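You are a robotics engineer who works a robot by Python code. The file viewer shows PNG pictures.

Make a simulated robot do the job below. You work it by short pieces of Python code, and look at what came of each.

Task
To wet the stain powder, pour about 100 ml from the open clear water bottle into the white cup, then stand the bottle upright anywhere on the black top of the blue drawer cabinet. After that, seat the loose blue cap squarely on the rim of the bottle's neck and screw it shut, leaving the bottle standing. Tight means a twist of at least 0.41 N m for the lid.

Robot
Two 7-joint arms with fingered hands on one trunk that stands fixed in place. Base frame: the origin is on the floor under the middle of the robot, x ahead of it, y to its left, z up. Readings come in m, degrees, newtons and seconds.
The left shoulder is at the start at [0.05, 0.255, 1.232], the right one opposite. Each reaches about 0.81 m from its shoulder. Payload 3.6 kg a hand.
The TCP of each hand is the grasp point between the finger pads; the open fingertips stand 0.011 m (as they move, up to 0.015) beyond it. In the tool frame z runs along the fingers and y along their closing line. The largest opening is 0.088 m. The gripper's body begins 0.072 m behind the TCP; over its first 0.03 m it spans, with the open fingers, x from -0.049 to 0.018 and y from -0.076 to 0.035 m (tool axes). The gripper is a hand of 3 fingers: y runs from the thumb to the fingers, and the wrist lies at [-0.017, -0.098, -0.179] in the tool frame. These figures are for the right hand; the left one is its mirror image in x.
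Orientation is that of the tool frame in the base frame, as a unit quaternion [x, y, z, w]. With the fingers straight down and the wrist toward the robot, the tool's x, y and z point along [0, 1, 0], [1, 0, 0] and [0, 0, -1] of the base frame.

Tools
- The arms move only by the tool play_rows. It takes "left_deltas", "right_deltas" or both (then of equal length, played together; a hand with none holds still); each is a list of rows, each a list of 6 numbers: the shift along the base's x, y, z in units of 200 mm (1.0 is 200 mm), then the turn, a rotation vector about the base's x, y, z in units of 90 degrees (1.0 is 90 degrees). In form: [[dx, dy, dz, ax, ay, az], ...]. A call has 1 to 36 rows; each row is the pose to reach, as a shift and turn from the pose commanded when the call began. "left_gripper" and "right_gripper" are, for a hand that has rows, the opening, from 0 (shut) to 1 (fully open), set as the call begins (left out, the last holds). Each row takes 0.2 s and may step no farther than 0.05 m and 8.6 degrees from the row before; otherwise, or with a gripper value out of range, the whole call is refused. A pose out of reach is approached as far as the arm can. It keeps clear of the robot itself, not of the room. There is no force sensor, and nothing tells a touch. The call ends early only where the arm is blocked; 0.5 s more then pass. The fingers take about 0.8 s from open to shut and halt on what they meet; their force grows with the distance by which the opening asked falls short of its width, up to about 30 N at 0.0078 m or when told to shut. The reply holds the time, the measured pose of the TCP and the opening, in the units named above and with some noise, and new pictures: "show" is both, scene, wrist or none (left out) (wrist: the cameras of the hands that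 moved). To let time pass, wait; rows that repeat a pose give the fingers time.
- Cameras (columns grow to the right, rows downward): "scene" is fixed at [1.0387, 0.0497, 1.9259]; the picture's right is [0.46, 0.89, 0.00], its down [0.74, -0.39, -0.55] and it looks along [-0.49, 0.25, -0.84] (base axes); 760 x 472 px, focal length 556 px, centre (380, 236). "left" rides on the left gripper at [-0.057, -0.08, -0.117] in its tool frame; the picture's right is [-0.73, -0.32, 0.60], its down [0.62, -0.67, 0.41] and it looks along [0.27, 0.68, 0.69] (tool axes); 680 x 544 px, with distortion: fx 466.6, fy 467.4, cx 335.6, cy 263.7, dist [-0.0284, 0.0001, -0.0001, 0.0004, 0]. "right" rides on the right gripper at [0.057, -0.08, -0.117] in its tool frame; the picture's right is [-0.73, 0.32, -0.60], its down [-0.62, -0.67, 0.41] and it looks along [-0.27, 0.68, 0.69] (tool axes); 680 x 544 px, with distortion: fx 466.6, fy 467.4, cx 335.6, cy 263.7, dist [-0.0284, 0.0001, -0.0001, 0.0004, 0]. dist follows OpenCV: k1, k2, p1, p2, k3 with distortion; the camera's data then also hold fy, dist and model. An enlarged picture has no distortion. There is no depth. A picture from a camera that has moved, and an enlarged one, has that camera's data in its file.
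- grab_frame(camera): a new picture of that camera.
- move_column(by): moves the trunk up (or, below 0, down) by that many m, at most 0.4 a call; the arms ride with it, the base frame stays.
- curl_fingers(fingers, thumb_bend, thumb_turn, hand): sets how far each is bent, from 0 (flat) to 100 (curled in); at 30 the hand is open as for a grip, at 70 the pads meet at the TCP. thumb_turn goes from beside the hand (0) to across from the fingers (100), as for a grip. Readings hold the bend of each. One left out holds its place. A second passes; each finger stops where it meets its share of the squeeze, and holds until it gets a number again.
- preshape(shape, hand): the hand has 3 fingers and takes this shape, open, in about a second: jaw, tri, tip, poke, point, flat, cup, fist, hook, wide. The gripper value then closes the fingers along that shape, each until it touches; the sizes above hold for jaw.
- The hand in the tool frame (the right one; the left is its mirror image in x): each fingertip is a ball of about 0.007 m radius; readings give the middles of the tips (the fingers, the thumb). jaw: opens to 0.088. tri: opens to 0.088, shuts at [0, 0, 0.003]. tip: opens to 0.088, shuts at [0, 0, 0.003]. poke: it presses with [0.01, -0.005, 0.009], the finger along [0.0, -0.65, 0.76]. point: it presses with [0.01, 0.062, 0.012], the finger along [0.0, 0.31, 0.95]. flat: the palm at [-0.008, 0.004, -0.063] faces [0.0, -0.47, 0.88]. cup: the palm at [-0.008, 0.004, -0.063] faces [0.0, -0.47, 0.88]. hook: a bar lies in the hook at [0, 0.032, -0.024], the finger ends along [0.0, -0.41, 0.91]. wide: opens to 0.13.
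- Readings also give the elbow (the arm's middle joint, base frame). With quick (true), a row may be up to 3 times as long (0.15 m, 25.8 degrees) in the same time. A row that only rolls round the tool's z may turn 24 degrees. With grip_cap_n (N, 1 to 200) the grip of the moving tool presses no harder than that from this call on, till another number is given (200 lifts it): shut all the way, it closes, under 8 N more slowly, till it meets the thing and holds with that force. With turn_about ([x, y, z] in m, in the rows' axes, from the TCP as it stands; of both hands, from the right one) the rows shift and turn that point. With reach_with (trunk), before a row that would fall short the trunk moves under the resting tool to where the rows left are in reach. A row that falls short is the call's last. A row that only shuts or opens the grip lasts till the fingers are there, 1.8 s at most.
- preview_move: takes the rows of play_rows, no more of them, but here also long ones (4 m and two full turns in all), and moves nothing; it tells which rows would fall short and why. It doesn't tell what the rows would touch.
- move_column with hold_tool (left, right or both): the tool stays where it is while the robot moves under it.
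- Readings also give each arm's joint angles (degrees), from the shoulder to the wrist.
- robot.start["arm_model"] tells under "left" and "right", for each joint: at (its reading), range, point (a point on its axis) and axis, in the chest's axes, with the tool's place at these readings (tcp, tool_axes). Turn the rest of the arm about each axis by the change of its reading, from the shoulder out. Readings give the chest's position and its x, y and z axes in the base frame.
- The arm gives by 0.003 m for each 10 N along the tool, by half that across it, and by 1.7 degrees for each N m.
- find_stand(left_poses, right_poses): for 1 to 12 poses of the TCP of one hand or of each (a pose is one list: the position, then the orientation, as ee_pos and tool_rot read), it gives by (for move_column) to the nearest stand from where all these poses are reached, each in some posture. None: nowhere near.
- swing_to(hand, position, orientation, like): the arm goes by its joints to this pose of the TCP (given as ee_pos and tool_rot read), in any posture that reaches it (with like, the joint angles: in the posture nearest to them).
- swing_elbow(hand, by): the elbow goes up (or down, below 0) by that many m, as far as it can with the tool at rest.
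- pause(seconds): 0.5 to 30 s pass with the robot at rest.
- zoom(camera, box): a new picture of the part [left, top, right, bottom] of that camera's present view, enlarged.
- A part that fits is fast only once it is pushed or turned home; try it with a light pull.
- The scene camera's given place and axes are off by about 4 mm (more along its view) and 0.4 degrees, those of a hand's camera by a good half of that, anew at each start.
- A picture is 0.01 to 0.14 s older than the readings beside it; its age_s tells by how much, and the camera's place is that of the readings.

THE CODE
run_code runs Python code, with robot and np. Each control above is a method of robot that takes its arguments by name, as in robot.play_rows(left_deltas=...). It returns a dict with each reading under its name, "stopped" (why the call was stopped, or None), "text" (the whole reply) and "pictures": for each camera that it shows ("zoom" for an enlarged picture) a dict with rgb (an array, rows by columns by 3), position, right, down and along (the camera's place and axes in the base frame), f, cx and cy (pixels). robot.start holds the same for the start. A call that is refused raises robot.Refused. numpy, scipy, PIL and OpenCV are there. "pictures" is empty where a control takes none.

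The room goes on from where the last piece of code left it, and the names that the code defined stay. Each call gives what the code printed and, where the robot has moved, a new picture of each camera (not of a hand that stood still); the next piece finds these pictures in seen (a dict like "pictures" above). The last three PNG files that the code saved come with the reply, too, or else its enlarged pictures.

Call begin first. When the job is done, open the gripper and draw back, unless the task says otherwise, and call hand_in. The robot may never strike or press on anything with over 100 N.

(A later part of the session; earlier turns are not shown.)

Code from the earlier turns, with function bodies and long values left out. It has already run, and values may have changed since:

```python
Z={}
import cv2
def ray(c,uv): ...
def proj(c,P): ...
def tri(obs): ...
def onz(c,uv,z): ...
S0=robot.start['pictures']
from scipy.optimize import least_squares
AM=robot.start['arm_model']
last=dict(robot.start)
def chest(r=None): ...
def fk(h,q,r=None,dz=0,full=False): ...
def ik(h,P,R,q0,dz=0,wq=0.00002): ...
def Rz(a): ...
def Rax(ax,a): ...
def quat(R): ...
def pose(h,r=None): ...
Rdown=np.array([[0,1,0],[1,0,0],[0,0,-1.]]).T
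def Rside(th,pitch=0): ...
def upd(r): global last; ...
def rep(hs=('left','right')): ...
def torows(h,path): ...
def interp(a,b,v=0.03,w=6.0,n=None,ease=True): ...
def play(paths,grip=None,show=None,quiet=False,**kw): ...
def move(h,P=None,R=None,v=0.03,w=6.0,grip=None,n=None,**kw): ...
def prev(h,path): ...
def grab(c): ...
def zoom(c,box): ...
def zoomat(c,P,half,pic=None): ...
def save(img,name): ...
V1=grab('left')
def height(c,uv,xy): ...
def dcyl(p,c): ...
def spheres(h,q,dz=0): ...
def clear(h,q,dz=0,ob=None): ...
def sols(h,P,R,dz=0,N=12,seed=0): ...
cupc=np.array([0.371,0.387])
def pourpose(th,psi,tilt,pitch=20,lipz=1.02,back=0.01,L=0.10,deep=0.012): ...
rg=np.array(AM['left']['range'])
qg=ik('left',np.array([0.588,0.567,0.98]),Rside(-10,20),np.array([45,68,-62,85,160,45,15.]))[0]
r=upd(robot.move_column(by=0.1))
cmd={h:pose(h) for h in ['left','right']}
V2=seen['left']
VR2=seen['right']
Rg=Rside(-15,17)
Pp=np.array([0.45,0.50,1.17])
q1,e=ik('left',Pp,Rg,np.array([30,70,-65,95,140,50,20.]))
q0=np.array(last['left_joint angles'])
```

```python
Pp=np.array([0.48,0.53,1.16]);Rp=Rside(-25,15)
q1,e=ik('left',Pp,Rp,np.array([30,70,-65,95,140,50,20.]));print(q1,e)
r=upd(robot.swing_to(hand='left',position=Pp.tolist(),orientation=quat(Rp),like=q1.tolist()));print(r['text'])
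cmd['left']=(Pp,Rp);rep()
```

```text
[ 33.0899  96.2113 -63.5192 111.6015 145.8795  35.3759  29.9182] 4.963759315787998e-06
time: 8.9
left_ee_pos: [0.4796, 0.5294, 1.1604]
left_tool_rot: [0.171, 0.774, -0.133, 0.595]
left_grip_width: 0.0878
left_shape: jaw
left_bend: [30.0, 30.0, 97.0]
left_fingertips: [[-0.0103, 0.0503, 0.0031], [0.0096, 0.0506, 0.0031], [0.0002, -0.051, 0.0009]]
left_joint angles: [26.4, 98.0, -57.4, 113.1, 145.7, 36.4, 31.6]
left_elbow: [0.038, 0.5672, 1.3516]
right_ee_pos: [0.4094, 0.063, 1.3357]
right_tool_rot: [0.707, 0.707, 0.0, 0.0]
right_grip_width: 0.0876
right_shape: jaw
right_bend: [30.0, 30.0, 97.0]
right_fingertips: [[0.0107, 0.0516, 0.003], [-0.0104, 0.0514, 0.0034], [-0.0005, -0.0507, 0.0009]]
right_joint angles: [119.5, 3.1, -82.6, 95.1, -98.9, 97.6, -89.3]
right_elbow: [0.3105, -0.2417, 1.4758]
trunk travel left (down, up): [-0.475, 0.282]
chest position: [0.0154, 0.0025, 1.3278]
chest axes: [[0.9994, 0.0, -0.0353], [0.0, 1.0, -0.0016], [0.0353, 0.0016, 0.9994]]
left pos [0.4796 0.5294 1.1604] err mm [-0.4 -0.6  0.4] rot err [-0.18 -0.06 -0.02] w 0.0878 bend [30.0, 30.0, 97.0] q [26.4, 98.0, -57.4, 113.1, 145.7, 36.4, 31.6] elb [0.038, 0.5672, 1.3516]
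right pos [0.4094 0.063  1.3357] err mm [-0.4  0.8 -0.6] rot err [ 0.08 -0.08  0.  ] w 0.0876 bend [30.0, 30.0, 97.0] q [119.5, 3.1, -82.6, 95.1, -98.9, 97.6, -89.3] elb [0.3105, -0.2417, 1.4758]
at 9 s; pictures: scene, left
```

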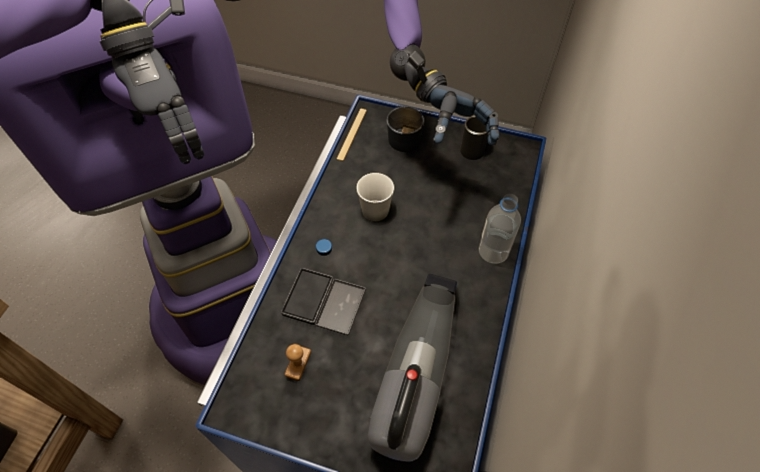

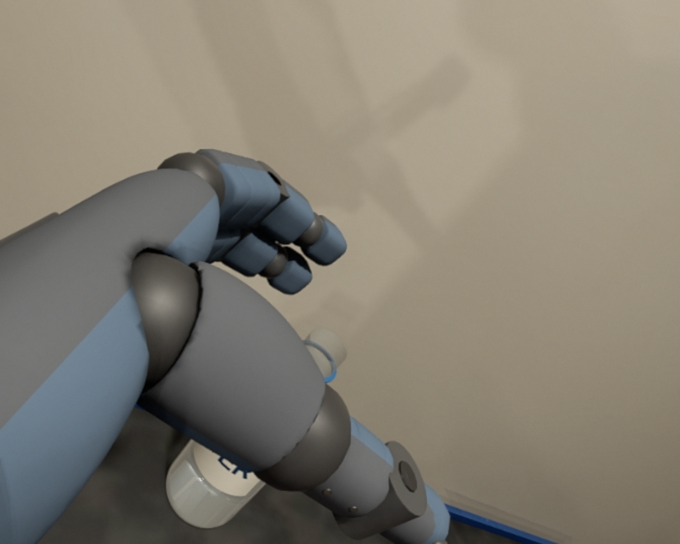

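```python
V3=seen['left']
CT={}
for h in ['left','right']:
    P,R=pose(h,robot.start);c=S0[h]
    CT[h]=dict(position=R.T@(c['position']-P),right=R.T@c['right'],down=R.T@c['down'],along=R.T@c['along'])
    print(CT[h])
def camat(h,P,R):
    c={k:v for k,v in S0[h].items() if k!='rgb'}
    c['position']=P+R@CT[h]['position']
    for k in ['right','down','along']: c[k]=R@CT[h][k]
    return c
tgt=(np.array([0.46,0.17,1.10]),Rz(80)@Rdown)
c=camat('right',*tgt)
print(proj(c,np.array([[0.588,0.567,0.89],[0.588,0.567,1.08],[0.371,0.387,0.98],[0.41,0.237,0.9]])))
print(prev('right',[tgt]))
```

```text
{'position': array([-0.0565, -0.0806, -0.1164]), 'right': array([-0.7341, -0.3183,  0.5998]), 'down': array([ 0.6236, -0.6659,  0.4098]), 'along': array([0.269 , 0.6748, 0.6872])}
{'position': array([ 0.058 , -0.0799, -0.1181]), 'right': array([-0.7341,  0.3219, -0.5979]), 'down': array([-0.6242, -0.6663,  0.4078]), 'along': array([-0.2671,  0.6726,  0.6901])}
[[372.8349 166.3175]
 [498.0238  60.8625]
 [193.5303  82.4486]
 [114.9784 318.2257]]
right hand would fall short: row 1 (row 1: joint 7 at its end (1 is at the shoulder); short by 0.027 m and 9.0 degrees; another posture of the arm reaches the last pose; with reach_with the robot looks for a place from which the rows are in reach)
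right fingertips at the last pose, as now bent (base frame): [[0.457, 0.221, 1.099], [0.477, 0.218, 1.099], [0.449, 0.119, 1.101]]
at 9 s; pictures: scene
```

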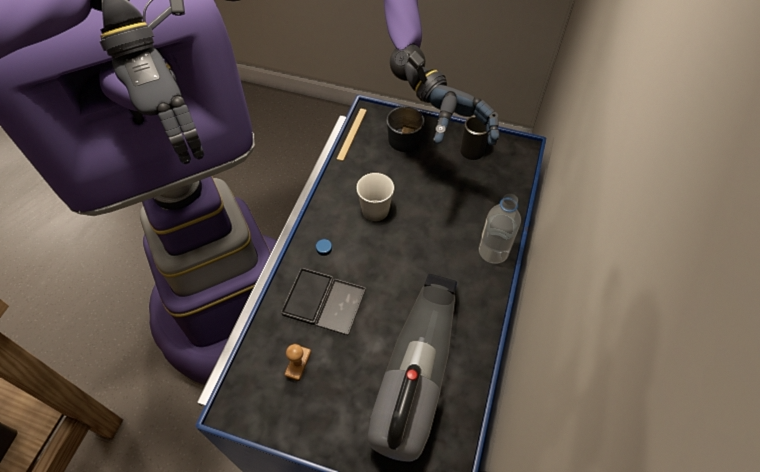

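```python
ss=sols('right',*tgt,N=14)
rgR=np.array(AM['right']['range'])
for q in ss: print(np.round(q),np.round(fk('right',q,full=True)[2][3],2),round(np.min(np.minimum(q-rgR[:,0],rgR[:,1]-q))))
def yawrange(h,P,y0,q0,dz=0):
    q,e=ik(h,P,Rz(y0)@Rdown,np.array(q0,float),dz)
    if e>0.002: return None
    out=[]
    for s in [-1,1]:
        qq=q.copy();y=y0
        while abs(y-y0)<200:
            q2,e=ik(h,P,Rz(y+10*s)@Rdown,qq,dz)
            if e>0.002: break
            qq=q2;y+=10*s
        out.append((y,np.round(qq)))
    return out
for dz in [-0.1,0]:
  for P in [[0.42,0.22,1.075],[0.46,0.16,1.075]]:
    print('R',dz,P,yawrange('right',np.array(P),50,[70,0,-60,60,90,-60,30],dz))
  for P in [[0.46,0.31,1.075],[0.42,0.24,1.075]]:
    print('L',dz,P,yawrange('left',np.array(P),0,[10,70,40,110,85,-100,20],dz))
```

```text
[  70.   -9.  -66.   64. -113.   68.  164.] [ 0.32 -0.18  1.23] 8
[ 109.  -14. -128.   64.  -32.   28.  148.] [ 0.32 -0.16  1.4 ] 9
[ 60. -16. -49.  64.  51. -78. -22.] [ 0.29 -0.15  1.19] 7
[ 53. -23. -35.  64.  36. -85. -30.] [ 0.27 -0.12  1.17] 0
[ 54. -22. -36.  64.  38. -85. -29.] [ 0.27 -0.12  1.17] 1
[ 58. -18. -45.  64.  46. -81. -24.] [ 0.29 -0.14  1.18] 5
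[ 63. -14. -53.  64.  55. -76. -20.] [ 0.3  -0.16  1.2 ] 9
[ 54. -22. -35.  64.  37. -85. -29.] [ 0.27 -0.12  1.17] 1
R -0.1 [0.42, 0.22, 1.075] [(20, array([ 90., -21., -83.,  71.,  50., -85.,  71.])), (110, array([ 91., -23., -80.,  39., 110., -71., -51.]))]
R -0.1 [0.46, 0.16, 1.075] [(-20, array([  91.,  -23.,  -84.,   62.,   50., -103.,   99.])), (120, array([ 88., -23., -64.,  28.,  98., -87., -71.]))]
L -0.1 [0.46, 0.31, 1.075] [(-200, array([ 109.,   33., -115.,   74.,  119., -115., -163.])), (140, array([ 127.,   21., -147.,   81.,  129.,  -97.,  172.]))]
L -0.1 [0.42, 0.24, 1.075] [(-200, array([ 104.,   32., -104.,   86.,  121., -115., -145.])), (120, array([ 132.,   15., -142.,   98.,  126.,  -91.,  172.]))]
R 0 [0.42, 0.22, 1.075] [(20, array([ 75., -21., -87.,  70.,  37., -80.,  72.])), (110, array([ 82., -23., -89.,  38., 111., -63., -58.]))]
R 0 [0.46, 0.16, 1.075] [(-20, array([ 78., -23., -89.,  60.,  40., -97., 101.])), (120, array([ 82., -23., -84.,  23., 114., -76., -79.]))]
L 0 [0.46, 0.31, 1.075] [(-200, array([  88.,   35.,  -97.,   72.,  101., -115., -161.])), (120, array([  90.,   37., -100.,   89.,   83., -115.,  171.]))]
L 0 [0.42, 0.24, 1.075] [(-200, array([  84.,   33.,  -91.,   84.,  104., -115., -144.])), (100, array([  90.,   33., -102.,  105.,   81., -115.,  172.]))]
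at 9 s; pictures: none, as the robot has not moved
```

```python
tgt=(np.array([0.44,0.18,1.12]),Rz(62)@Rdown)
c=camat('right',*tgt)
print(proj(c,np.array([[0.588,0.567,0.89],[0.588,0.567,1.08],[0.371,0.387,0.98],[0.41,0.237,0.9]])))
t=prev('right',[tgt]);print(t)
if 'every row' in t:
    move('right',*tgt)
    VR3=grab('right')
    Z['rb']=zoomat('right',[0.588,0.567,0.98],85,VR3)
    Z['rc']=zoomat('right',[0.371,0.387,0.94],90,VR3)
    Z['rcap']=zoomat('right',[0.41,0.237,0.9],50,VR3)
```

```text
[[299.0902 116.4726]
 [407.5297  -7.1606]
 [104.1025  96.7421]
 [ 97.1803 357.7304]]
every row is in reach
right fingertips at the last pose, as now bent (base frame): [[0.453, 0.229, 1.119], [0.471, 0.219, 1.119], [0.414, 0.134, 1.121]]
right pos [0.4373 0.1799 1.1221] err mm [-2.7 -0.1  2.1] rot err [0.25 0.06 0.09] w 0.0876 bend [30.0, 30.0, 97.0] q [91.3, -4.7, -93.8, 78.6, -106.0, 51.9, -152.7] elb [0.3406, -0.2009, 1.3218]
at 13 s; pictures: scene, right, 029_zoom.png, 030_zoom.png, 031_zoom.png
```

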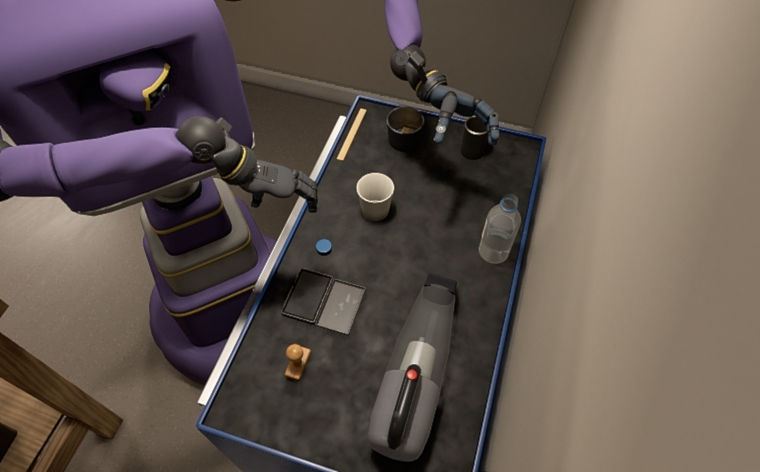

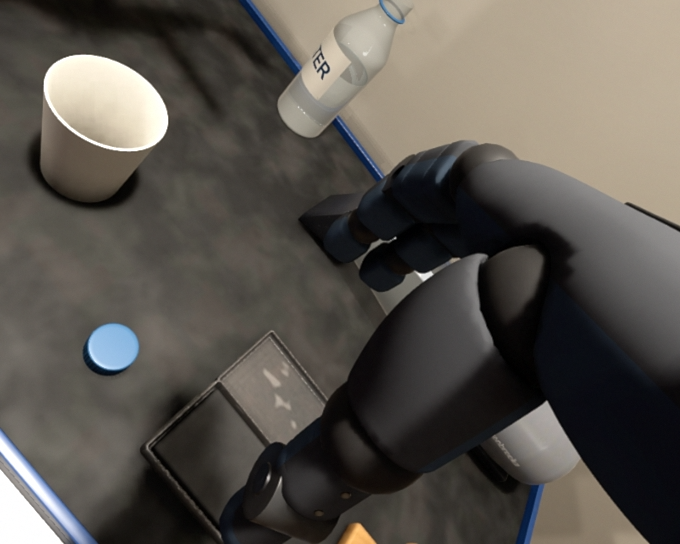

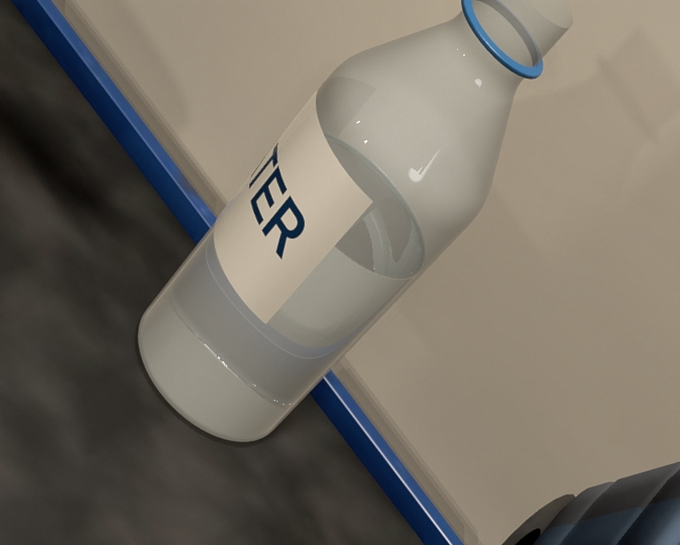

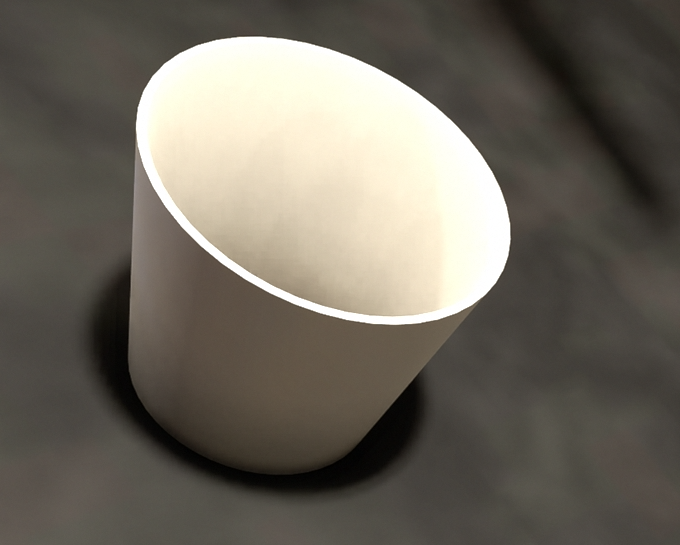

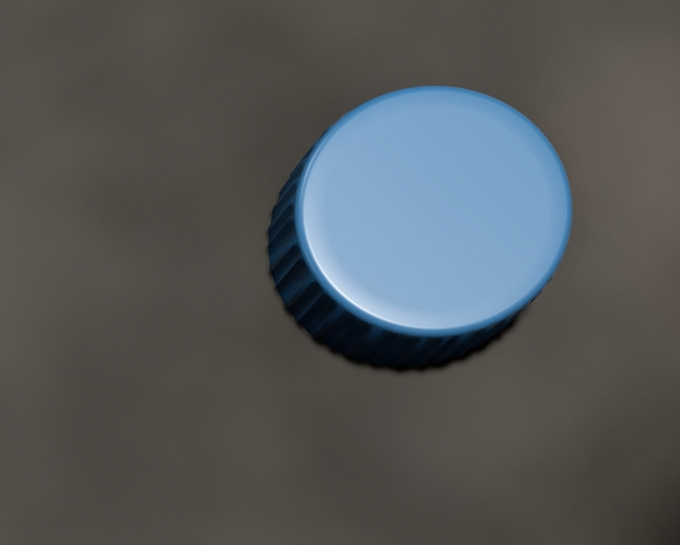

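```python
def sync(h): cmd[h]=pose(h)
sync('right')
def contour(mask,hull=True):
    cs,_=cv2.findContours(mask.astype(np.uint8),cv2.RETR_EXTERNAL,cv2.CHAIN_APPROX_NONE)
    c=max(cs,key=cv2.contourArea)
    return c[:,0,:].astype(float)
def circ(C,r,n=(0,0,1),N=120):
    n=np.array(n,float);n/=np.linalg.norm(n);a=np.cross(n,[0.3,1,0.1]);a/=np.linalg.norm(a);b=np.cross(n,a)
    t=np.linspace(0,2*np.pi,N)[:,None]
    return np.array(C)+r*(np.cos(t)*a+np.sin(t)*b)
def draw(c,curves,col=(255,0,0),img=None,pts=None):
    img=np.ascontiguousarray(c['rgb'].copy()) if img is None else img
    for cu in curves:
        uv=proj(c,cu);cv2.polylines(img,[np.round(uv*16).astype(np.int32)],False,col,1,cv2.LINE_AA,4)
    if pts is not None:
        for p in pts: cv2.circle(img,(int(p[0]),int(p[1])),2,(0,255,0),-1)
    return img
def onplane(c,uvs,C,n=(0,0,1)):
    n=np.array(n,float);out=[]
    for uv in uvs:
        o,d=ray(c,uv);out.append(o+d*((np.array(C)-o)@n)/(d@n))
    return np.array(out)
def fit2d(P):
    A=np.c_[2*P[:,:2],np.ones(len(P))];s=np.linalg.lstsq(A,(P[:,:2]**2).sum(1),rcond=None)[0]
    r=np.sqrt(s[2]+s[0]**2+s[1]**2);return s[:2],r,np.std(np.linalg.norm(P[:,:2]-s[:2],axis=1))
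def blue(c):
    a=c['rgb'].astype(int);return (a[...,2]-a[...,0]>25)&(a[...,2]>95)
rimpts={'rc':[(250,36),(180,56),(136,128),(160,203),(240,275),(330,315),(395,325),(470,305),(511,236),(480,155),(400,83),(320,47)],
 'l2':[(425,67),(330,88),(250,150),(209,245),(240,345),(320,413),(440,443),(560,413),(635,340),(655,258),(625,165),(540,92)],
 'cup':[(446,56),(395,72),(366,119),(390,163),(446,182),(500,164),(525,119),(500,73)]}
for k,p in rimpts.items():
    for z in [0.97,0.975,0.98]: print('rim',k,z,fit2d(onplane(Z[k],p,[0,0,z])))
for k in ['rcap','cup']:
    m=blue(Z[k]);
    if k=='cup': m[:330]=0;m[:,:170]=0
    p=contour(m)[::4]
    for z in [0.9,0.905,0.91]: print('cap',k,z,fit2d(onplane(Z[k],p,[0,0,z])))
print('label corner',tri([(Z['l1'],(336,167)),(Z['b1'],(370,234)),(Z['rb'],(374,202))]))
print('label corner',tri([(Z['l1'],(462,254)),(Z['b1'],(434,316)),(Z['rb'],(266,324))]))
print('pad corner',tri([(S0['left'],(604,168)),(VR3,(272,331))]))
print('nose',tri([(V1,(644,160)),(VR3,(299,217))]))
ringpts={'b2':[(238,102),(269,135),(250,177),(200,202),(165,174),(190,122)],'b1':[(246,117),(265,138),(248,174),(205,196),(185,176),(205,137)],'bot':[(415,83),(380,112),(395,141),(432,151),(464,122),(450,94)]}
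for k,p in ringpts.items():
    for z in [1.055,1.06,1.065]: print('ring',k,z,fit2d(onplane(Z[k],p,[0,0,z])))
```

```text
rim rc 0.97 (array([0.3761, 0.3964]), np.float64(0.040536884068906626), np.float64(0.00027480577987454))
rim rc 0.975 (array([0.3757, 0.3916]), np.float64(0.039782288311855915), np.float64(0.00026969025902803676))
rim rc 0.98 (array([0.3752, 0.3867]), np.float64(0.039027692554801895), np.float64(0.00026457473818152313))
rim l2 0.97 (array([0.3795, 0.3929]), np.float64(0.04002863703136896), np.float64(0.00048556785092385526))
rim l2 0.975 (array([0.3778, 0.3932]), np.float64(0.039480599832145885), np.float64(0.0004789198792518367))
rim l2 0.98 (array([0.3762, 0.3935]), np.float64(0.03893256263291893), np.float64(0.000472271907579829))
rim cup 0.97 (array([0.367 , 0.3867]), np.float64(0.040242935560339574), np.float64(0.00025921916488705376))
rim cup 0.975 (array([0.3706, 0.3849]), np.float64(0.040032437937363184), np.float64(0.0002578632742871239))
rim cup 0.98 (array([0.3741, 0.3832]), np.float64(0.03982194031438761), np.float64(0.0002565073836872425))
cap rcap 0.9 (array([0.4195, 0.2474]), np.float64(0.01691378209234654), np.float64(4.368100114844967e-05))
cap rcap 0.905 (array([0.4184, 0.2457]), np.float64(0.01666402157710231), np.float64(4.30359775047927e-05))
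cap rcap 0.91 (array([0.4174, 0.2441]), np.float64(0.016414261061861737), np.float64(4.239095386113707e-05))
cap cup 0.9 (array([0.409, 0.238]), np.float64(0.01667620209894114), np.float64(0.0001534488573700832))
cap cup 0.905 (array([0.4121, 0.2371]), np.float64(0.016594926135892477), np.float64(0.00015270098302866975))
cap cup 0.91 (array([0.4151, 0.2362]), np.float64(0.01651365017282858), np.float64(0.00015195310868727053))
label corner (array([0.5781, 0.5406, 1.0073]), [0.0010368135643202513, 0.00087256621423736, 0.00031850588511922993])
label corner (array([0.5779, 0.5402, 0.9475]), [0.0009269034644456703, 0.000749437085590259, 0.0009225048409500161])
pad corner (array([0.5495, 0.2825, 0.8953]), [0.00057021393552751, 0.000570213935527626])
nose (array([0.5831, 0.4169, 0.8943]), [0.0004092665755711239, 0.00040926657557113875])
ring b2 1.055 (array([0.5959, 0.5745]), np.float64(0.01727226256598531), np.float64(0.0001494266583343645))
ring b2 1.06 (array([0.5915, 0.5724]), np.float64(0.016996435952026465), np.float64(0.00014704041339135763))
ring b2 1.065 (array([0.587 , 0.5703]), np.float64(0.016720609338072113), np.float64(0.00014465416844823282))
ring b1 1.055 (array([0.5974, 0.5747]), np.float64(0.017586539841582274), np.float64(0.00030133574722870433))
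ring b1 1.06 (array([0.5909, 0.5716]), np.float64(0.017173127997649692), np.float64(0.00029425216125716225))
ring b1 1.065 (array([0.5844, 0.5685]), np.float64(0.016759716153688615), np.float64(0.0002871685752856446))
ring bot 1.055 (array([0.5841, 0.5677]), np.float64(0.017388957474119587), np.float64(0.00017370340105463705))
ring bot 1.06 (array([0.5867, 0.5647]), np.float64(0.01728912421268936), np.float64(0.00017270613729840922))
ring bot 1.065 (array([0.5894, 0.5617]), np.float64(0.017189290951282), np.float64(0.00017170887354221948))
at 13 s; pictures: none, as the robot has not moved
```

```python
B=np.array([0.5915,0.572]);TZ=0.893
def big(c,k=1.5):
    d=dict(c);d['rgb']=cv2.resize(c['rgb'],None,fx=k,fy=k,interpolation=cv2.INTER_CUBIC)
    d['f']=c['f']*k;d['cx']=(c['cx']+.5)*k-.5;d['cy']=(c['cy']+.5)*k-.5
    if 'fy' in c: d['fy']=c['fy']*k
    return d
# silhouette points -> (z,r) of closest approach
def zr(c,uv,B):
    o,d=ray(c,uv);t=((B-o[:2])@d[:2])/(d[:2]@d[:2]);p=o+t*d
    return round(p[2]-TZ,4),round(float(np.cross(d[:2]/np.linalg.norm(d[:2]),p[:2]-B)),4)
print([zr(Z['rb'],uv,B) for uv in [(143,318),(215,226),(275,143),(320,88),(345,63),(400,40),(462,14)]])
print([zr(Z['rb'],uv,B) for uv in [(272,431),(327,371),(415,277),(470,220),(492,185),(505,130),(520,82),(570,30)]])
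print([zr(Z['b1'],uv,B) for uv in [(360,420),(305,368),(250,310),(222,274),(208,210),(172,150)]])
print([zr(Z['b1'],uv,B) for uv in [(474,343),(400,237),(370,195),(340,167),(275,143),(230,99)]])
prof=[(0.0,0.027),(0.005,0.0305),(0.055,0.0305),(0.114,0.0305),(0.125,0.0305),(0.16,0.015),(0.182,0.014)]
ims=[]
for k in ['rb','b1']:
    c=big(Z[k]);ims.append(draw(c,[circ([*B,TZ+z],r) for z,r in prof]))
    save(ims[-1],'o_'+k)
```

```text
[(np.float64(-0.0027), 0.0331), (np.float64(0.048), 0.0331), (np.float64(0.0874), 0.0344), (np.float64(0.1126), 0.0338), (np.float64(0.1246), 0.0325), (np.float64(0.1424), 0.0236), (np.float64(0.1619), 0.014)]
[(np.float64(0.0004), -0.0318), (np.float64(0.0372), -0.0312), (np.float64(0.0895), -0.031), (np.float64(0.1185), -0.0312), (np.float64(0.1321), -0.0286), (np.float64(0.1474), -0.0196), (np.float64(0.161), -0.013), (np.float64(0.1826), -0.0137)]
[(np.float64(0.0049), 0.0317), (np.float64(0.058), 0.0327), (np.float64(0.1055), 0.0318), (np.float64(0.1292), 0.0296), (np.float64(0.1548), 0.0169), (np.float64(0.1838), 0.0119)]
[(np.float64(-0.0042), -0.0313), (np.float64(0.081), -0.0323), (np.float64(0.1092), -0.0324), (np.float64(0.1292), -0.0297), (np.float64(0.1562), -0.0166), (np.float64(0.1824), -0.014)]
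at 13 s; pictures: o_rb.png, o_b1.png
```

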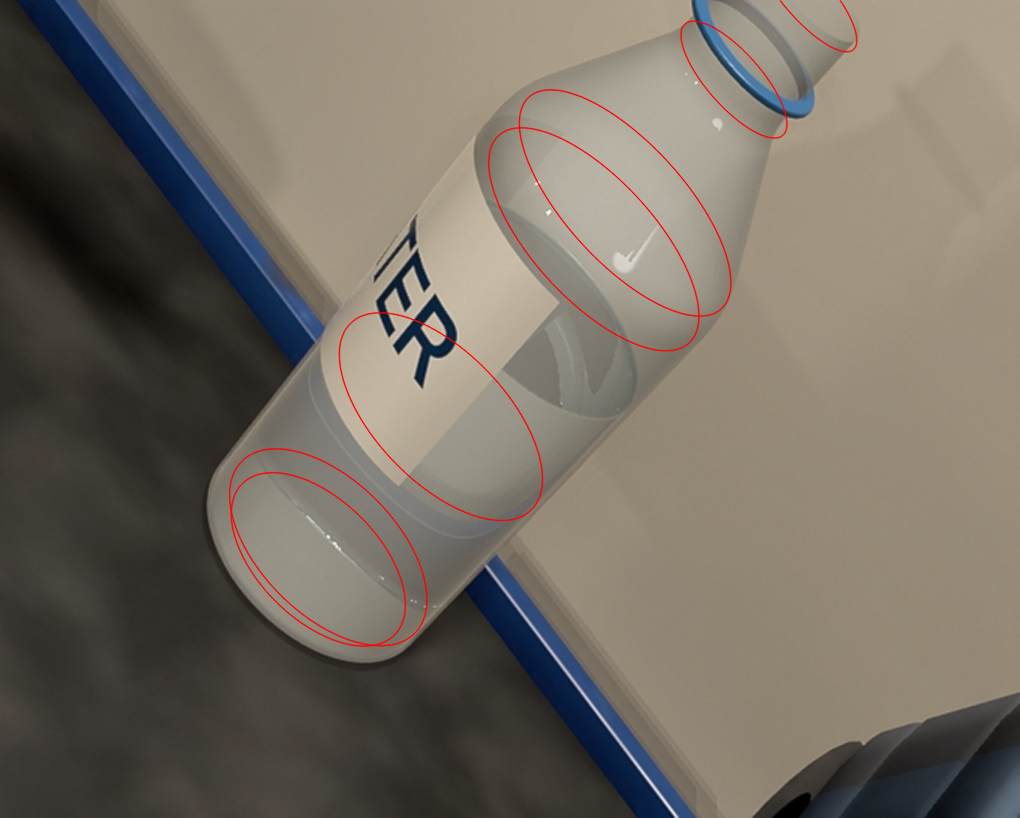

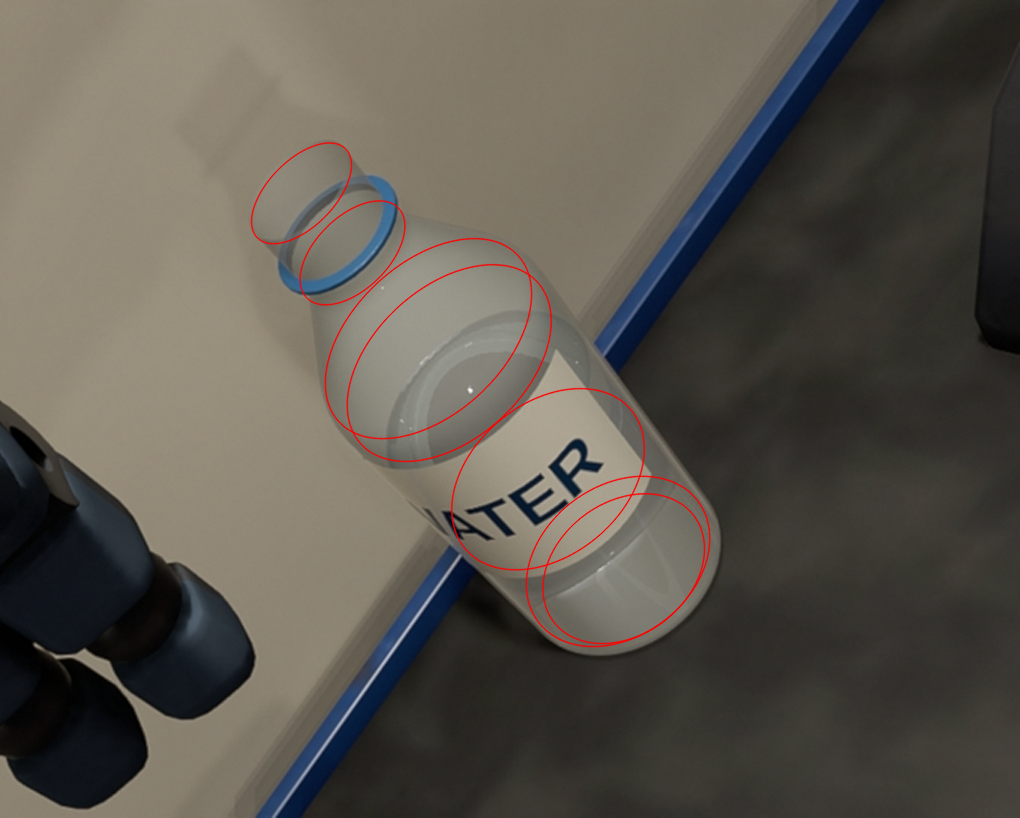

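```python
def fitcirc(obs,x0,free=(0,1,2,3),n=(0,0,1)):
    x0=np.array(x0,float);free=list(free)
    def f(v):
        x=x0.copy();x[free]=v;res=[]
        for c,p in obs:
            P=onplane(c,p,x[:3],n);res+=list(np.linalg.norm(P-x[:3],axis=1)-x[3])
        return np.array(res)
    s=least_squares(f,x0[free],x_scale=0.001);x=x0.copy();x[free]=s.x
    return x,float(np.std(s.fun))
print('water',fitcirc([(Z['rb'],[(425,250),(410,276),(380,275),(336,247),(340,143),(400,190)]),(Z['b1'],[(258,295),(290,235),(360,207)]),(Z['b2'],[(231,295),(270,220),(355,189)])],[*B,0.985,0.031]))
print('base',fitcirc([(Z['rb'],[(140,353),(180,413),(240,442)]),(Z['b1'],[(400,437),(450,418),(480,370)]),(Z['b2'],[(405,462),(470,440),(504,380)])],[*B,0.89,0.031],free=(2,3)))
print('cup rim',fitcirc([(Z[k],rimpts[k]) for k in ['rc','l2']],[.377,.393,.974,.04]))
print('cup in bottom',fitcirc([(Z['l2'],[(348,330),(375,272),(470,233),(560,260),(615,335),(375,405)])],[.377,.393,.895,.03]))
for z in [0.89,0.893,0.896,0.9]: print(z,fit2d(onplane(Z['l2'],[(348,330),(375,272),(470,233),(560,260),(615,335),(375,405)],[0,0,z])))
for z in [0.885,0.89,0.895]: print('cupbase',z,fit2d(onplane(Z['rc'],[(128,365),(150,420),(210,462),(275,474),(335,461)],[0,0,z])))
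print([zr(Z['rc'],uv,np.array([.376,.393])) for uv in [(134,170),(131,260),(128,355),(465,316),(415,372),(360,438)]])
print('cap bottom',[(z,fit2d(onplane(Z['rcap'],[(267,255),(290,315),(345,358),(410,371),(480,350)],[0,0,z]))) for z in [0.885,0.89,0.895]])
```

```text
water (array([0.5917, 0.572 , 0.9848, 0.0311]), 0.0006878790815331596)
base (array([0.5915, 0.572 , 0.8905, 0.0309]), 0.0006430931504333601)
cup rim (array([0.377 , 0.3929, 0.9739, 0.0398]), 0.0009530245458994979)
cup in bottom (array([0.2597, 0.4163, 1.3352, 0.    ]), 1.8212756905769779e-09)
0.89 (array([0.3792, 0.3927]), np.float64(0.027769523499368027), np.float64(0.00011405126980534846))
0.893 (array([0.3784, 0.3929]), np.float64(0.02758239733023926), np.float64(0.00011328273025139546))
0.896 (array([0.3776, 0.3931]), np.float64(0.02739527116110747), np.float64(0.00011251419069745617))
0.9 (array([0.3765, 0.3933]), np.float64(0.02714576960225561), np.float64(0.0001114894712921988))
cupbase 0.885 (array([0.3753, 0.3945]), np.float64(0.0295806007790544), np.float64(0.0002686166313996883))
cupbase 0.89 (array([0.3749, 0.3908]), np.float64(0.02916232305311176), np.float64(0.00026481831930406165))
cupbase 0.895 (array([0.3746, 0.3872]), np.float64(0.028744045327159618), np.float64(0.00026102000720852625))
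[(np.float64(0.0606), 0.0383), (np.float64(0.0289), 0.0346), (np.float64(-0.0103), 0.03), (np.float64(0.061), -0.0375), (np.float64(0.031), -0.0335), (np.float64(-0.0077), -0.0291)]
cap bottom [(0.885, (array([0.4199, 0.2473]), np.float64(0.017526937756681807), np.float64(5.7684957246806946e-05))), (0.89, (array([0.4189, 0.2457]), np.float64(0.01727910209834815), np.float64(5.6869276290280545e-05))), (0.895, (array([0.418 , 0.2441]), np.float64(0.017031266440043772), np.float64(5.6053595333689274e-05)))]
at 13 s; pictures: none, as the robot has not moved
```

```python
TZ=0.889
for uv in [(275,272),(330,268),(275,261),(330,258)]:
    p=onz(VR2,uv,0);print('baseboard',p,(p[0]+p[1])/2**.5)
for c,uv in [(V1,(312,352)),(V1,(560,3)),(VR3,(250,3)),(VR3,(383,174))]:
    p=onz(c,uv,0.9);print('rim',p,(p[0]+p[1])/2**.5)
print('bottle',B.sum()/2**.5)
# bottle inner profile (z from base)
pz=np.array([0.002,0.006,0.122,0.129,0.136,0.151,0.160,0.166,0.186]);pr=np.array([0.028,0.0315,0.0315,0.0305,0.0277,0.0187,0.0140,0.0128,0.0128])
zz=np.linspace(0.002,0.186,800);rr=np.interp(zz,pz,pr);dzz=zz[1]-zz[0]
def vol_level(h): return float((np.pi*rr[zz<h]**2).sum()*dzz*1e6)
def vol_tilt(t,head=0):
    t=np.radians(t);lip=0.186*np.cos(t)-0.0128*np.sin(t)+head
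    s=np.clip((zz*np.cos(t)-lip)/np.sin(t)/rr,-1,1)
    return float((rr**2*(np.arccos(s)-s*np.sqrt(1-s*s))).sum()*dzz*1e6)
print('V0',vol_level(0.096),'cap',vol_level(1))
for t in range(56,90,2): print(t,round(vol_tilt(t)),round(vol_tilt(t,0.002)))
Z['wr']=zoomat('right',[0.62,0.62,0.93],120)
```

```text
baseboard [ 1.4956 -0.2245  0.    ] 0.8987609274523584
baseboard [ 1.7093 -0.4298  0.    ] 0.9047630546866039
baseboard [ 1.54  -0.201 -0.   ] 0.946877261091676
baseboard [ 1.7567 -0.4087  0.    ] 0.9531939191505117
rim [0.4852 0.7551 0.9   ] 0.8770058448448422
rim [0.8095 0.4325 0.9   ] 0.8782300182973746
rim [0.5128 0.7238 0.9   ] 0.8743695103751494
rim [0.7153 0.5291 0.9   ] 0.879974477787343
bottle 0.822718739910548
V0 292.1958279868126 cap 459.82283160770277
56 445 449
58 441 446
60 437 442
62 432 438
64 426 432
66 418 426
68 409 418
70 398 408
72 384 395
74 367 380
76 344 359
78 315 332
80 282 301
82 247 266
84 211 231
86 175 195
88 140 159
at 13 s; pictures: 034_zoom.png
```

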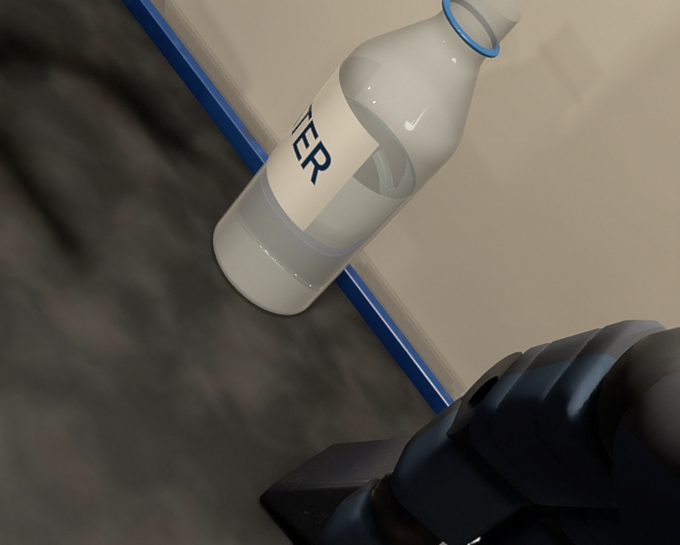

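```python
Rg=Rside(-17,15);hd=Rz(-17)@np.array([1.,0,0])
GZ=0.974
Pg=np.r_[B,GZ]+0.012*Rg[:,2]
Ppre=Pg-0.09*hd
print(Pg,Ppre)
print(prev('left',[(Ppre+[0,0,0.1],Rg),(Ppre,Rg),(Pg,Rg)]))
move('left',Ppre+[0,0,0.09],Rg)
print('err before sync');
```

```text
[0.6026 0.5686 0.9709] [0.5165 0.5949 0.9709]
every row is in reach
left fingertips at the last pose, as now bent (base frame): [[0.623, 0.616, 0.98], [0.618, 0.617, 0.96], [0.589, 0.52, 0.971]]
left pos [0.5164 0.5942 1.0603] err mm [-0.1 -0.7 -0.6] rot err [-0.22 -0.1  -0.11] w 0.0878 bend [30.0, 30.0, 97.0] q [24.8, 79.6, -57.6, 88.3, 136.8, 35.0, 35.7] elb [0.0789, 0.5543, 1.2592]
err before sync
at 15 s; pictures: scene, left
```

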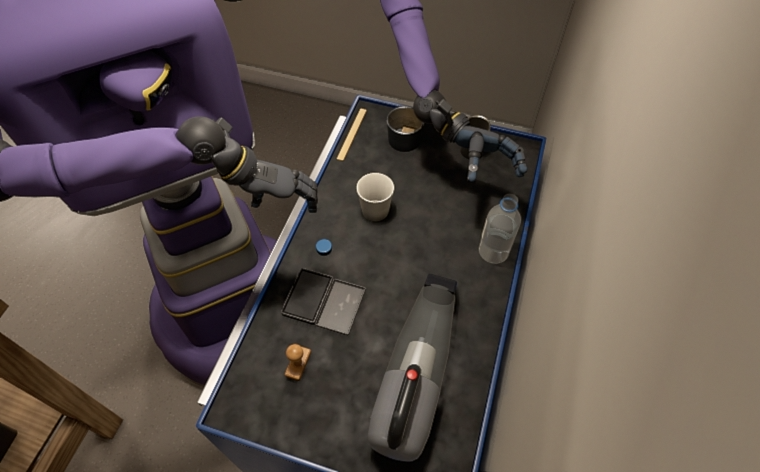

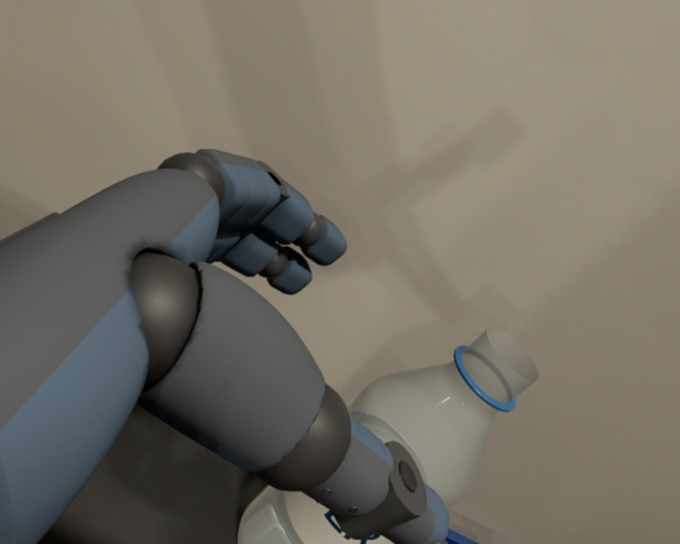

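```python
V4=seen['left']
Z['b4']=zoomat('left',[*B,1.06],70,V4)
save(draw(big(Z['b4']),[circ([*B,1.060],0.017),circ([*B,1.075],0.014),circ([*B,1.011],0.0325)]),'o1')
move('left',Ppre,Rg,v=0.02)
Z['h']=zoom('scene',[400,100,560,270]);save(Z['h'],'o2')
```

```text
left pos [0.5158 0.5947 0.972 ] err mm [-0.7 -0.2  1.1] rot err [-0.22 -0.1  -0.11] w 0.0878 bend [30.0, 30.0, 97.0] q [21.5, 66.1, -57.3, 71.1, 118.3, 34.5, 49.1] elb [0.0979, 0.5324, 1.1923]
at 17 s; pictures: scene, left, o1.png, o2.png
```

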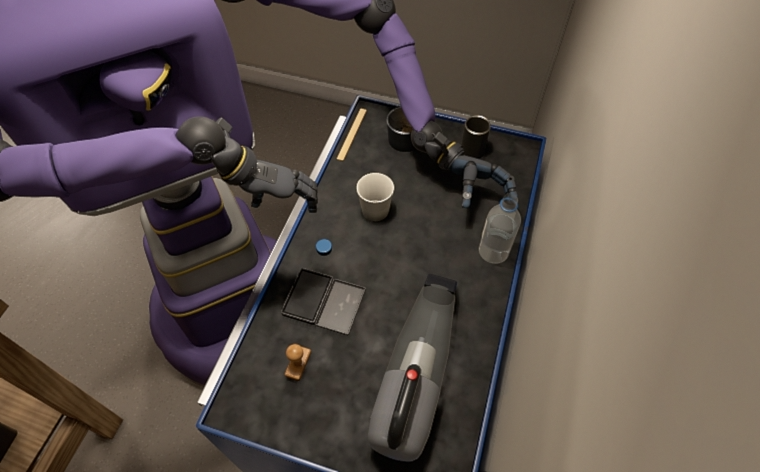

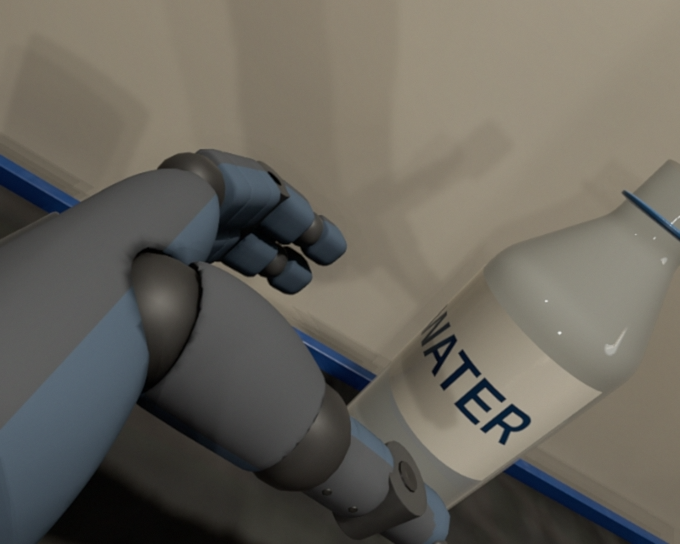

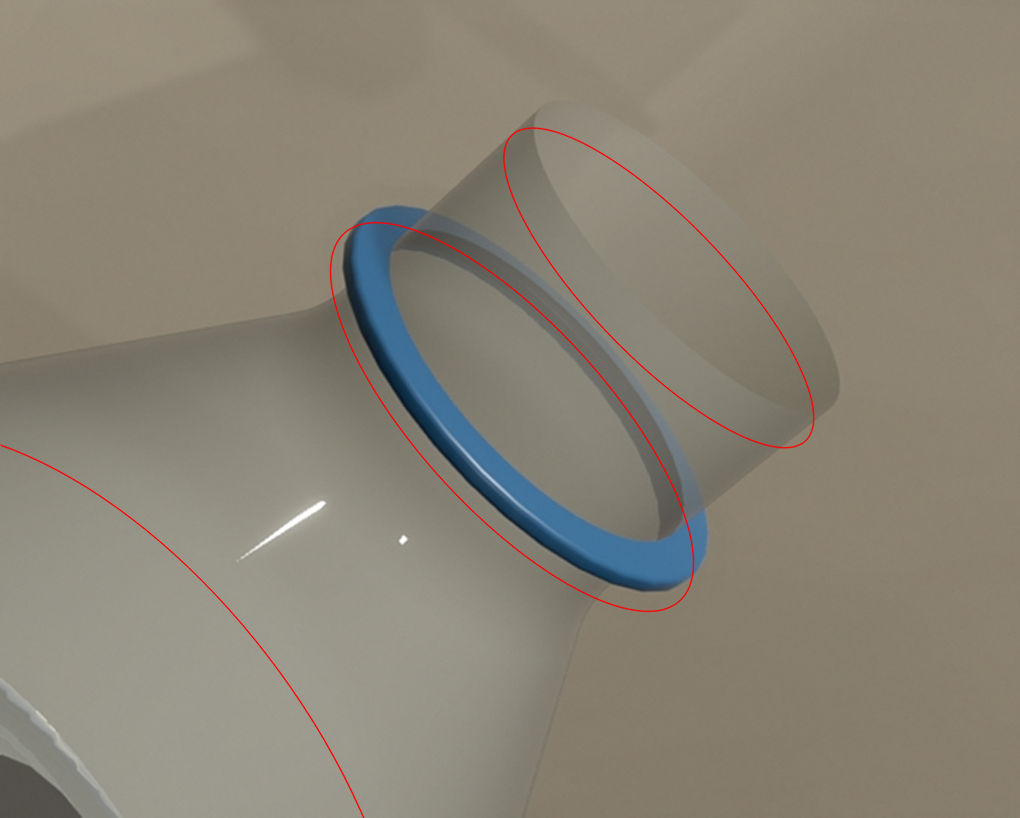

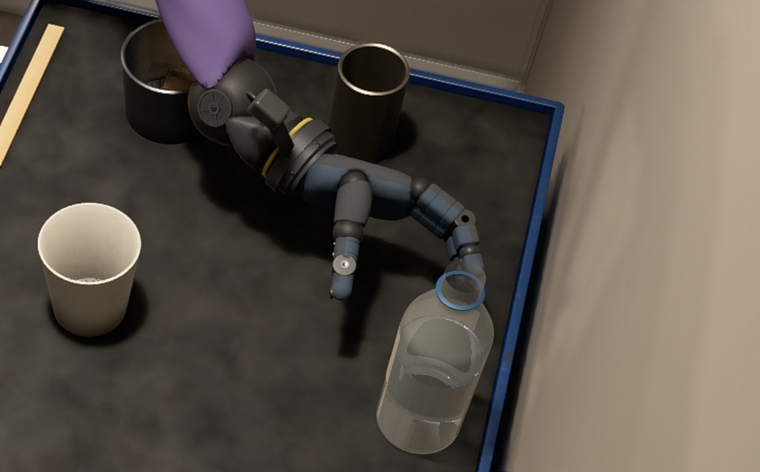

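```python
V5=seen['left']
print('ring',fitcirc([(Z['b4'],np.array([(395,206),(344,260),(420,440),(560,560),(650,591),(707,530)])/1.5),(Z['b2'],ringpts['b2']),(Z['b1'],ringpts['b1'])],[*B,1.06,0.017]))
print([zr(V5,uv,B) for uv in [(484,268),(420,330),(360,393)]],[zr(V5,uv,B) for uv in [(605,392),(520,452),(460,500)]])
move('left',Pg-0.04*hd,Rg,v=0.015)
save(zoom('scene',[430,140,560,270]),'o1')
move('left',Pg,Rg,v=0.01)
save(zoom('scene',[430,140,560,270]),'o2')
```

```text
ring (array([0.5894, 0.5714, 1.0619, 0.0169]), 0.0008028093615389285)
[(np.float64(0.1173), 0.0313), (np.float64(0.0776), 0.0321), (np.float64(0.031), 0.0312)] [(np.float64(0.1162), -0.0315), (np.float64(0.0747), -0.0309), (np.float64(0.0381), -0.0323)]
left pos [0.5651 0.5804 0.9725] err mm [0.8 0.1 1.6] rot err [-0.22 -0.1  -0.11] w 0.0878 bend [30.0, 30.0, 97.0] q [28.4, 58.7, -56.3, 63.2, 119.1, 29.2, 43.5] elb [0.1263, 0.5075, 1.1713]
left pos [0.6036 0.5684 0.9697] err mm [ 1.  -0.2 -1.2] rot err [-0.22 -0.1  -0.11] w 0.0878 bend [30.0, 30.0, 97.0] q [35.6, 52.1, -58.7, 53.9, 117.1, 25.9, 43.5] elb [0.1643, 0.4848, 1.16]
at 20 s; pictures: scene, left, o1.png, o2.png
```

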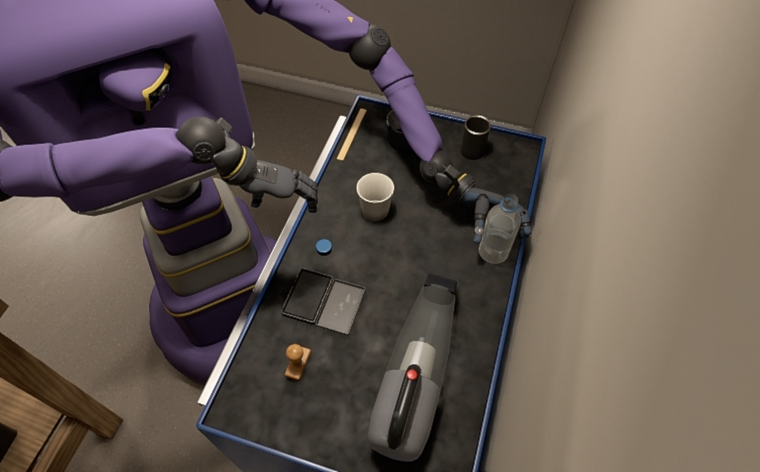

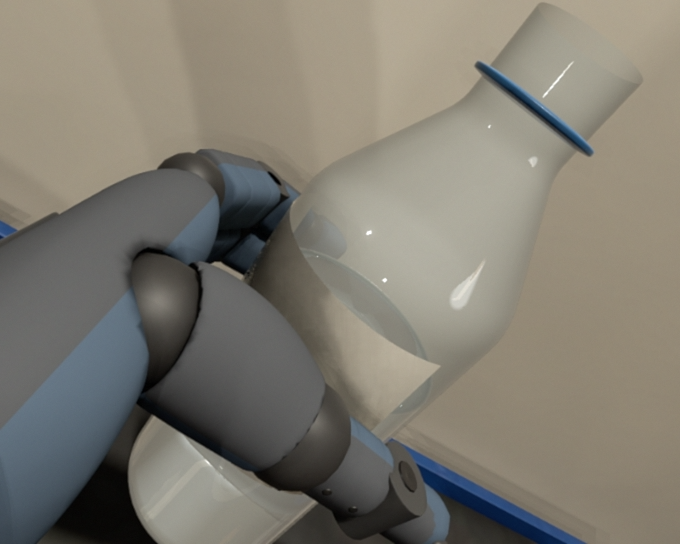

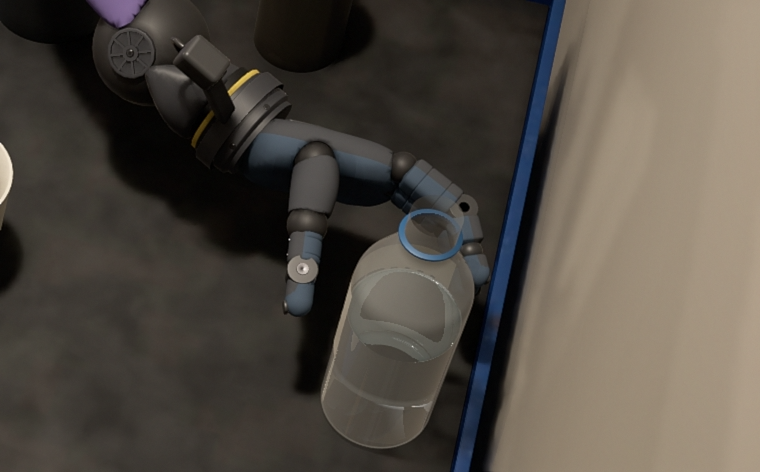

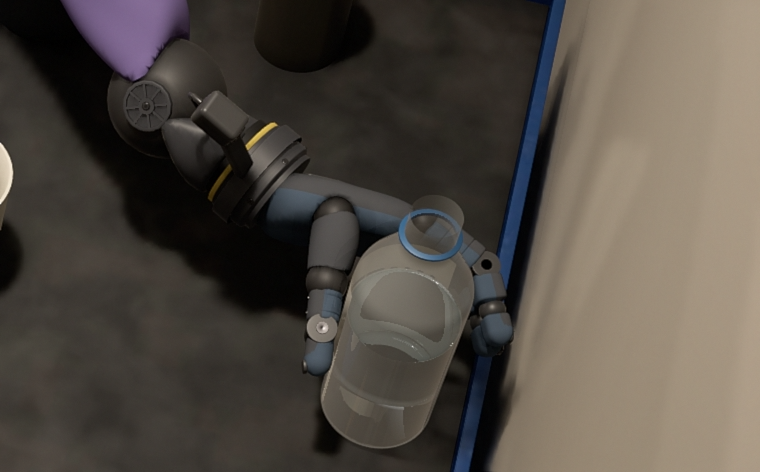

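```python
V6=seen['left']
r=play({'left':[cmd['left']]*3},grip={'left':0},grip_cap_n=6)
print(last['left_fingertips'])
V7=grab('left');save(V7,'o1')
r=play({'left':[cmd['left']]*4},grip={'left':0},grip_cap_n=25)
print(r['text'])
save(zoom('scene',[430,140,560,270]),'o2')
```

```text
left pos [0.6035 0.5686 0.9698] err mm [ 0.9 -0.  -1.1] rot err [-0.22 -0.1  -0.11] w 0.0621 bend [45.0, 39.0, 99.0] q [35.5, 52.1, -58.7, 53.9, 117.1, 25.9, 43.5] elb [0.162, 0.4869, 1.1581]
[[-0.0096, 0.0356, 0.0046], [0.0099, 0.0354, 0.0035], [0.0003, -0.0402, 0.0032]]
left pos [0.6036 0.5687 0.9698] err mm [ 1.   0.1 -1.1] rot err [ 0.03 -0.13 -0.07] w 0.0546 bend [45.0, 45.0, 99.0] q [35.6, 52.1, -58.7, 53.9, 117.0, 26.0, 43.4] elb [0.1637, 0.4845, 1.1617]
time: 22.7
left_ee_pos: [0.6036, 0.5687, 0.9698]
left_tool_rot: [0.118, 0.784, -0.09, 0.603]
left_grip_width: 0.0546
left_shape: jaw
left_bend: [45.0, 45.0, 99.0]
left_fingertips: [[-0.0102, 0.0336, 0.0034], [0.0108, 0.0351, 0.0051], [-0.0008, -0.0343, 0.0027]]
left_joint angles: [35.6, 52.1, -58.7, 53.9, 117.0, 26.0, 43.4]
left_elbow: [0.1637, 0.4845, 1.1617]
right_ee_pos: [0.4377, 0.1799, 1.122]
right_tool_rot: [0.241, 0.97, 0.002, -0.001]
right_grip_width: 0.0876
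right_shape: jaw
right_bend: [30.0, 30.0, 97.0]
right_fingertips: [[0.0107, 0.0516, 0.003], [-0.0104, 0.0514, 0.0034], [-0.0005, -0.0507, 0.0009]]
right_joint angles: [91.2, -4.7, -93.8, 78.6, -106.1, 51.9, -152.6]
right_elbow: [0.3406, -0.2009, 1.3218]
left joints allow a turn about the tool's z of: [30.0, -20.0]
trunk travel left (down, up): [-0.469, 0.288]
chest position: [0.0163, 0.0018, 1.3289]
chest axes: [[0.9994, -0.0001, -0.0358], [0.0, 1.0, -0.0017], [0.0358, 0.0017, 0.9994]]
at 23 s; pictures: scene, left, o1.png, o2.png
```

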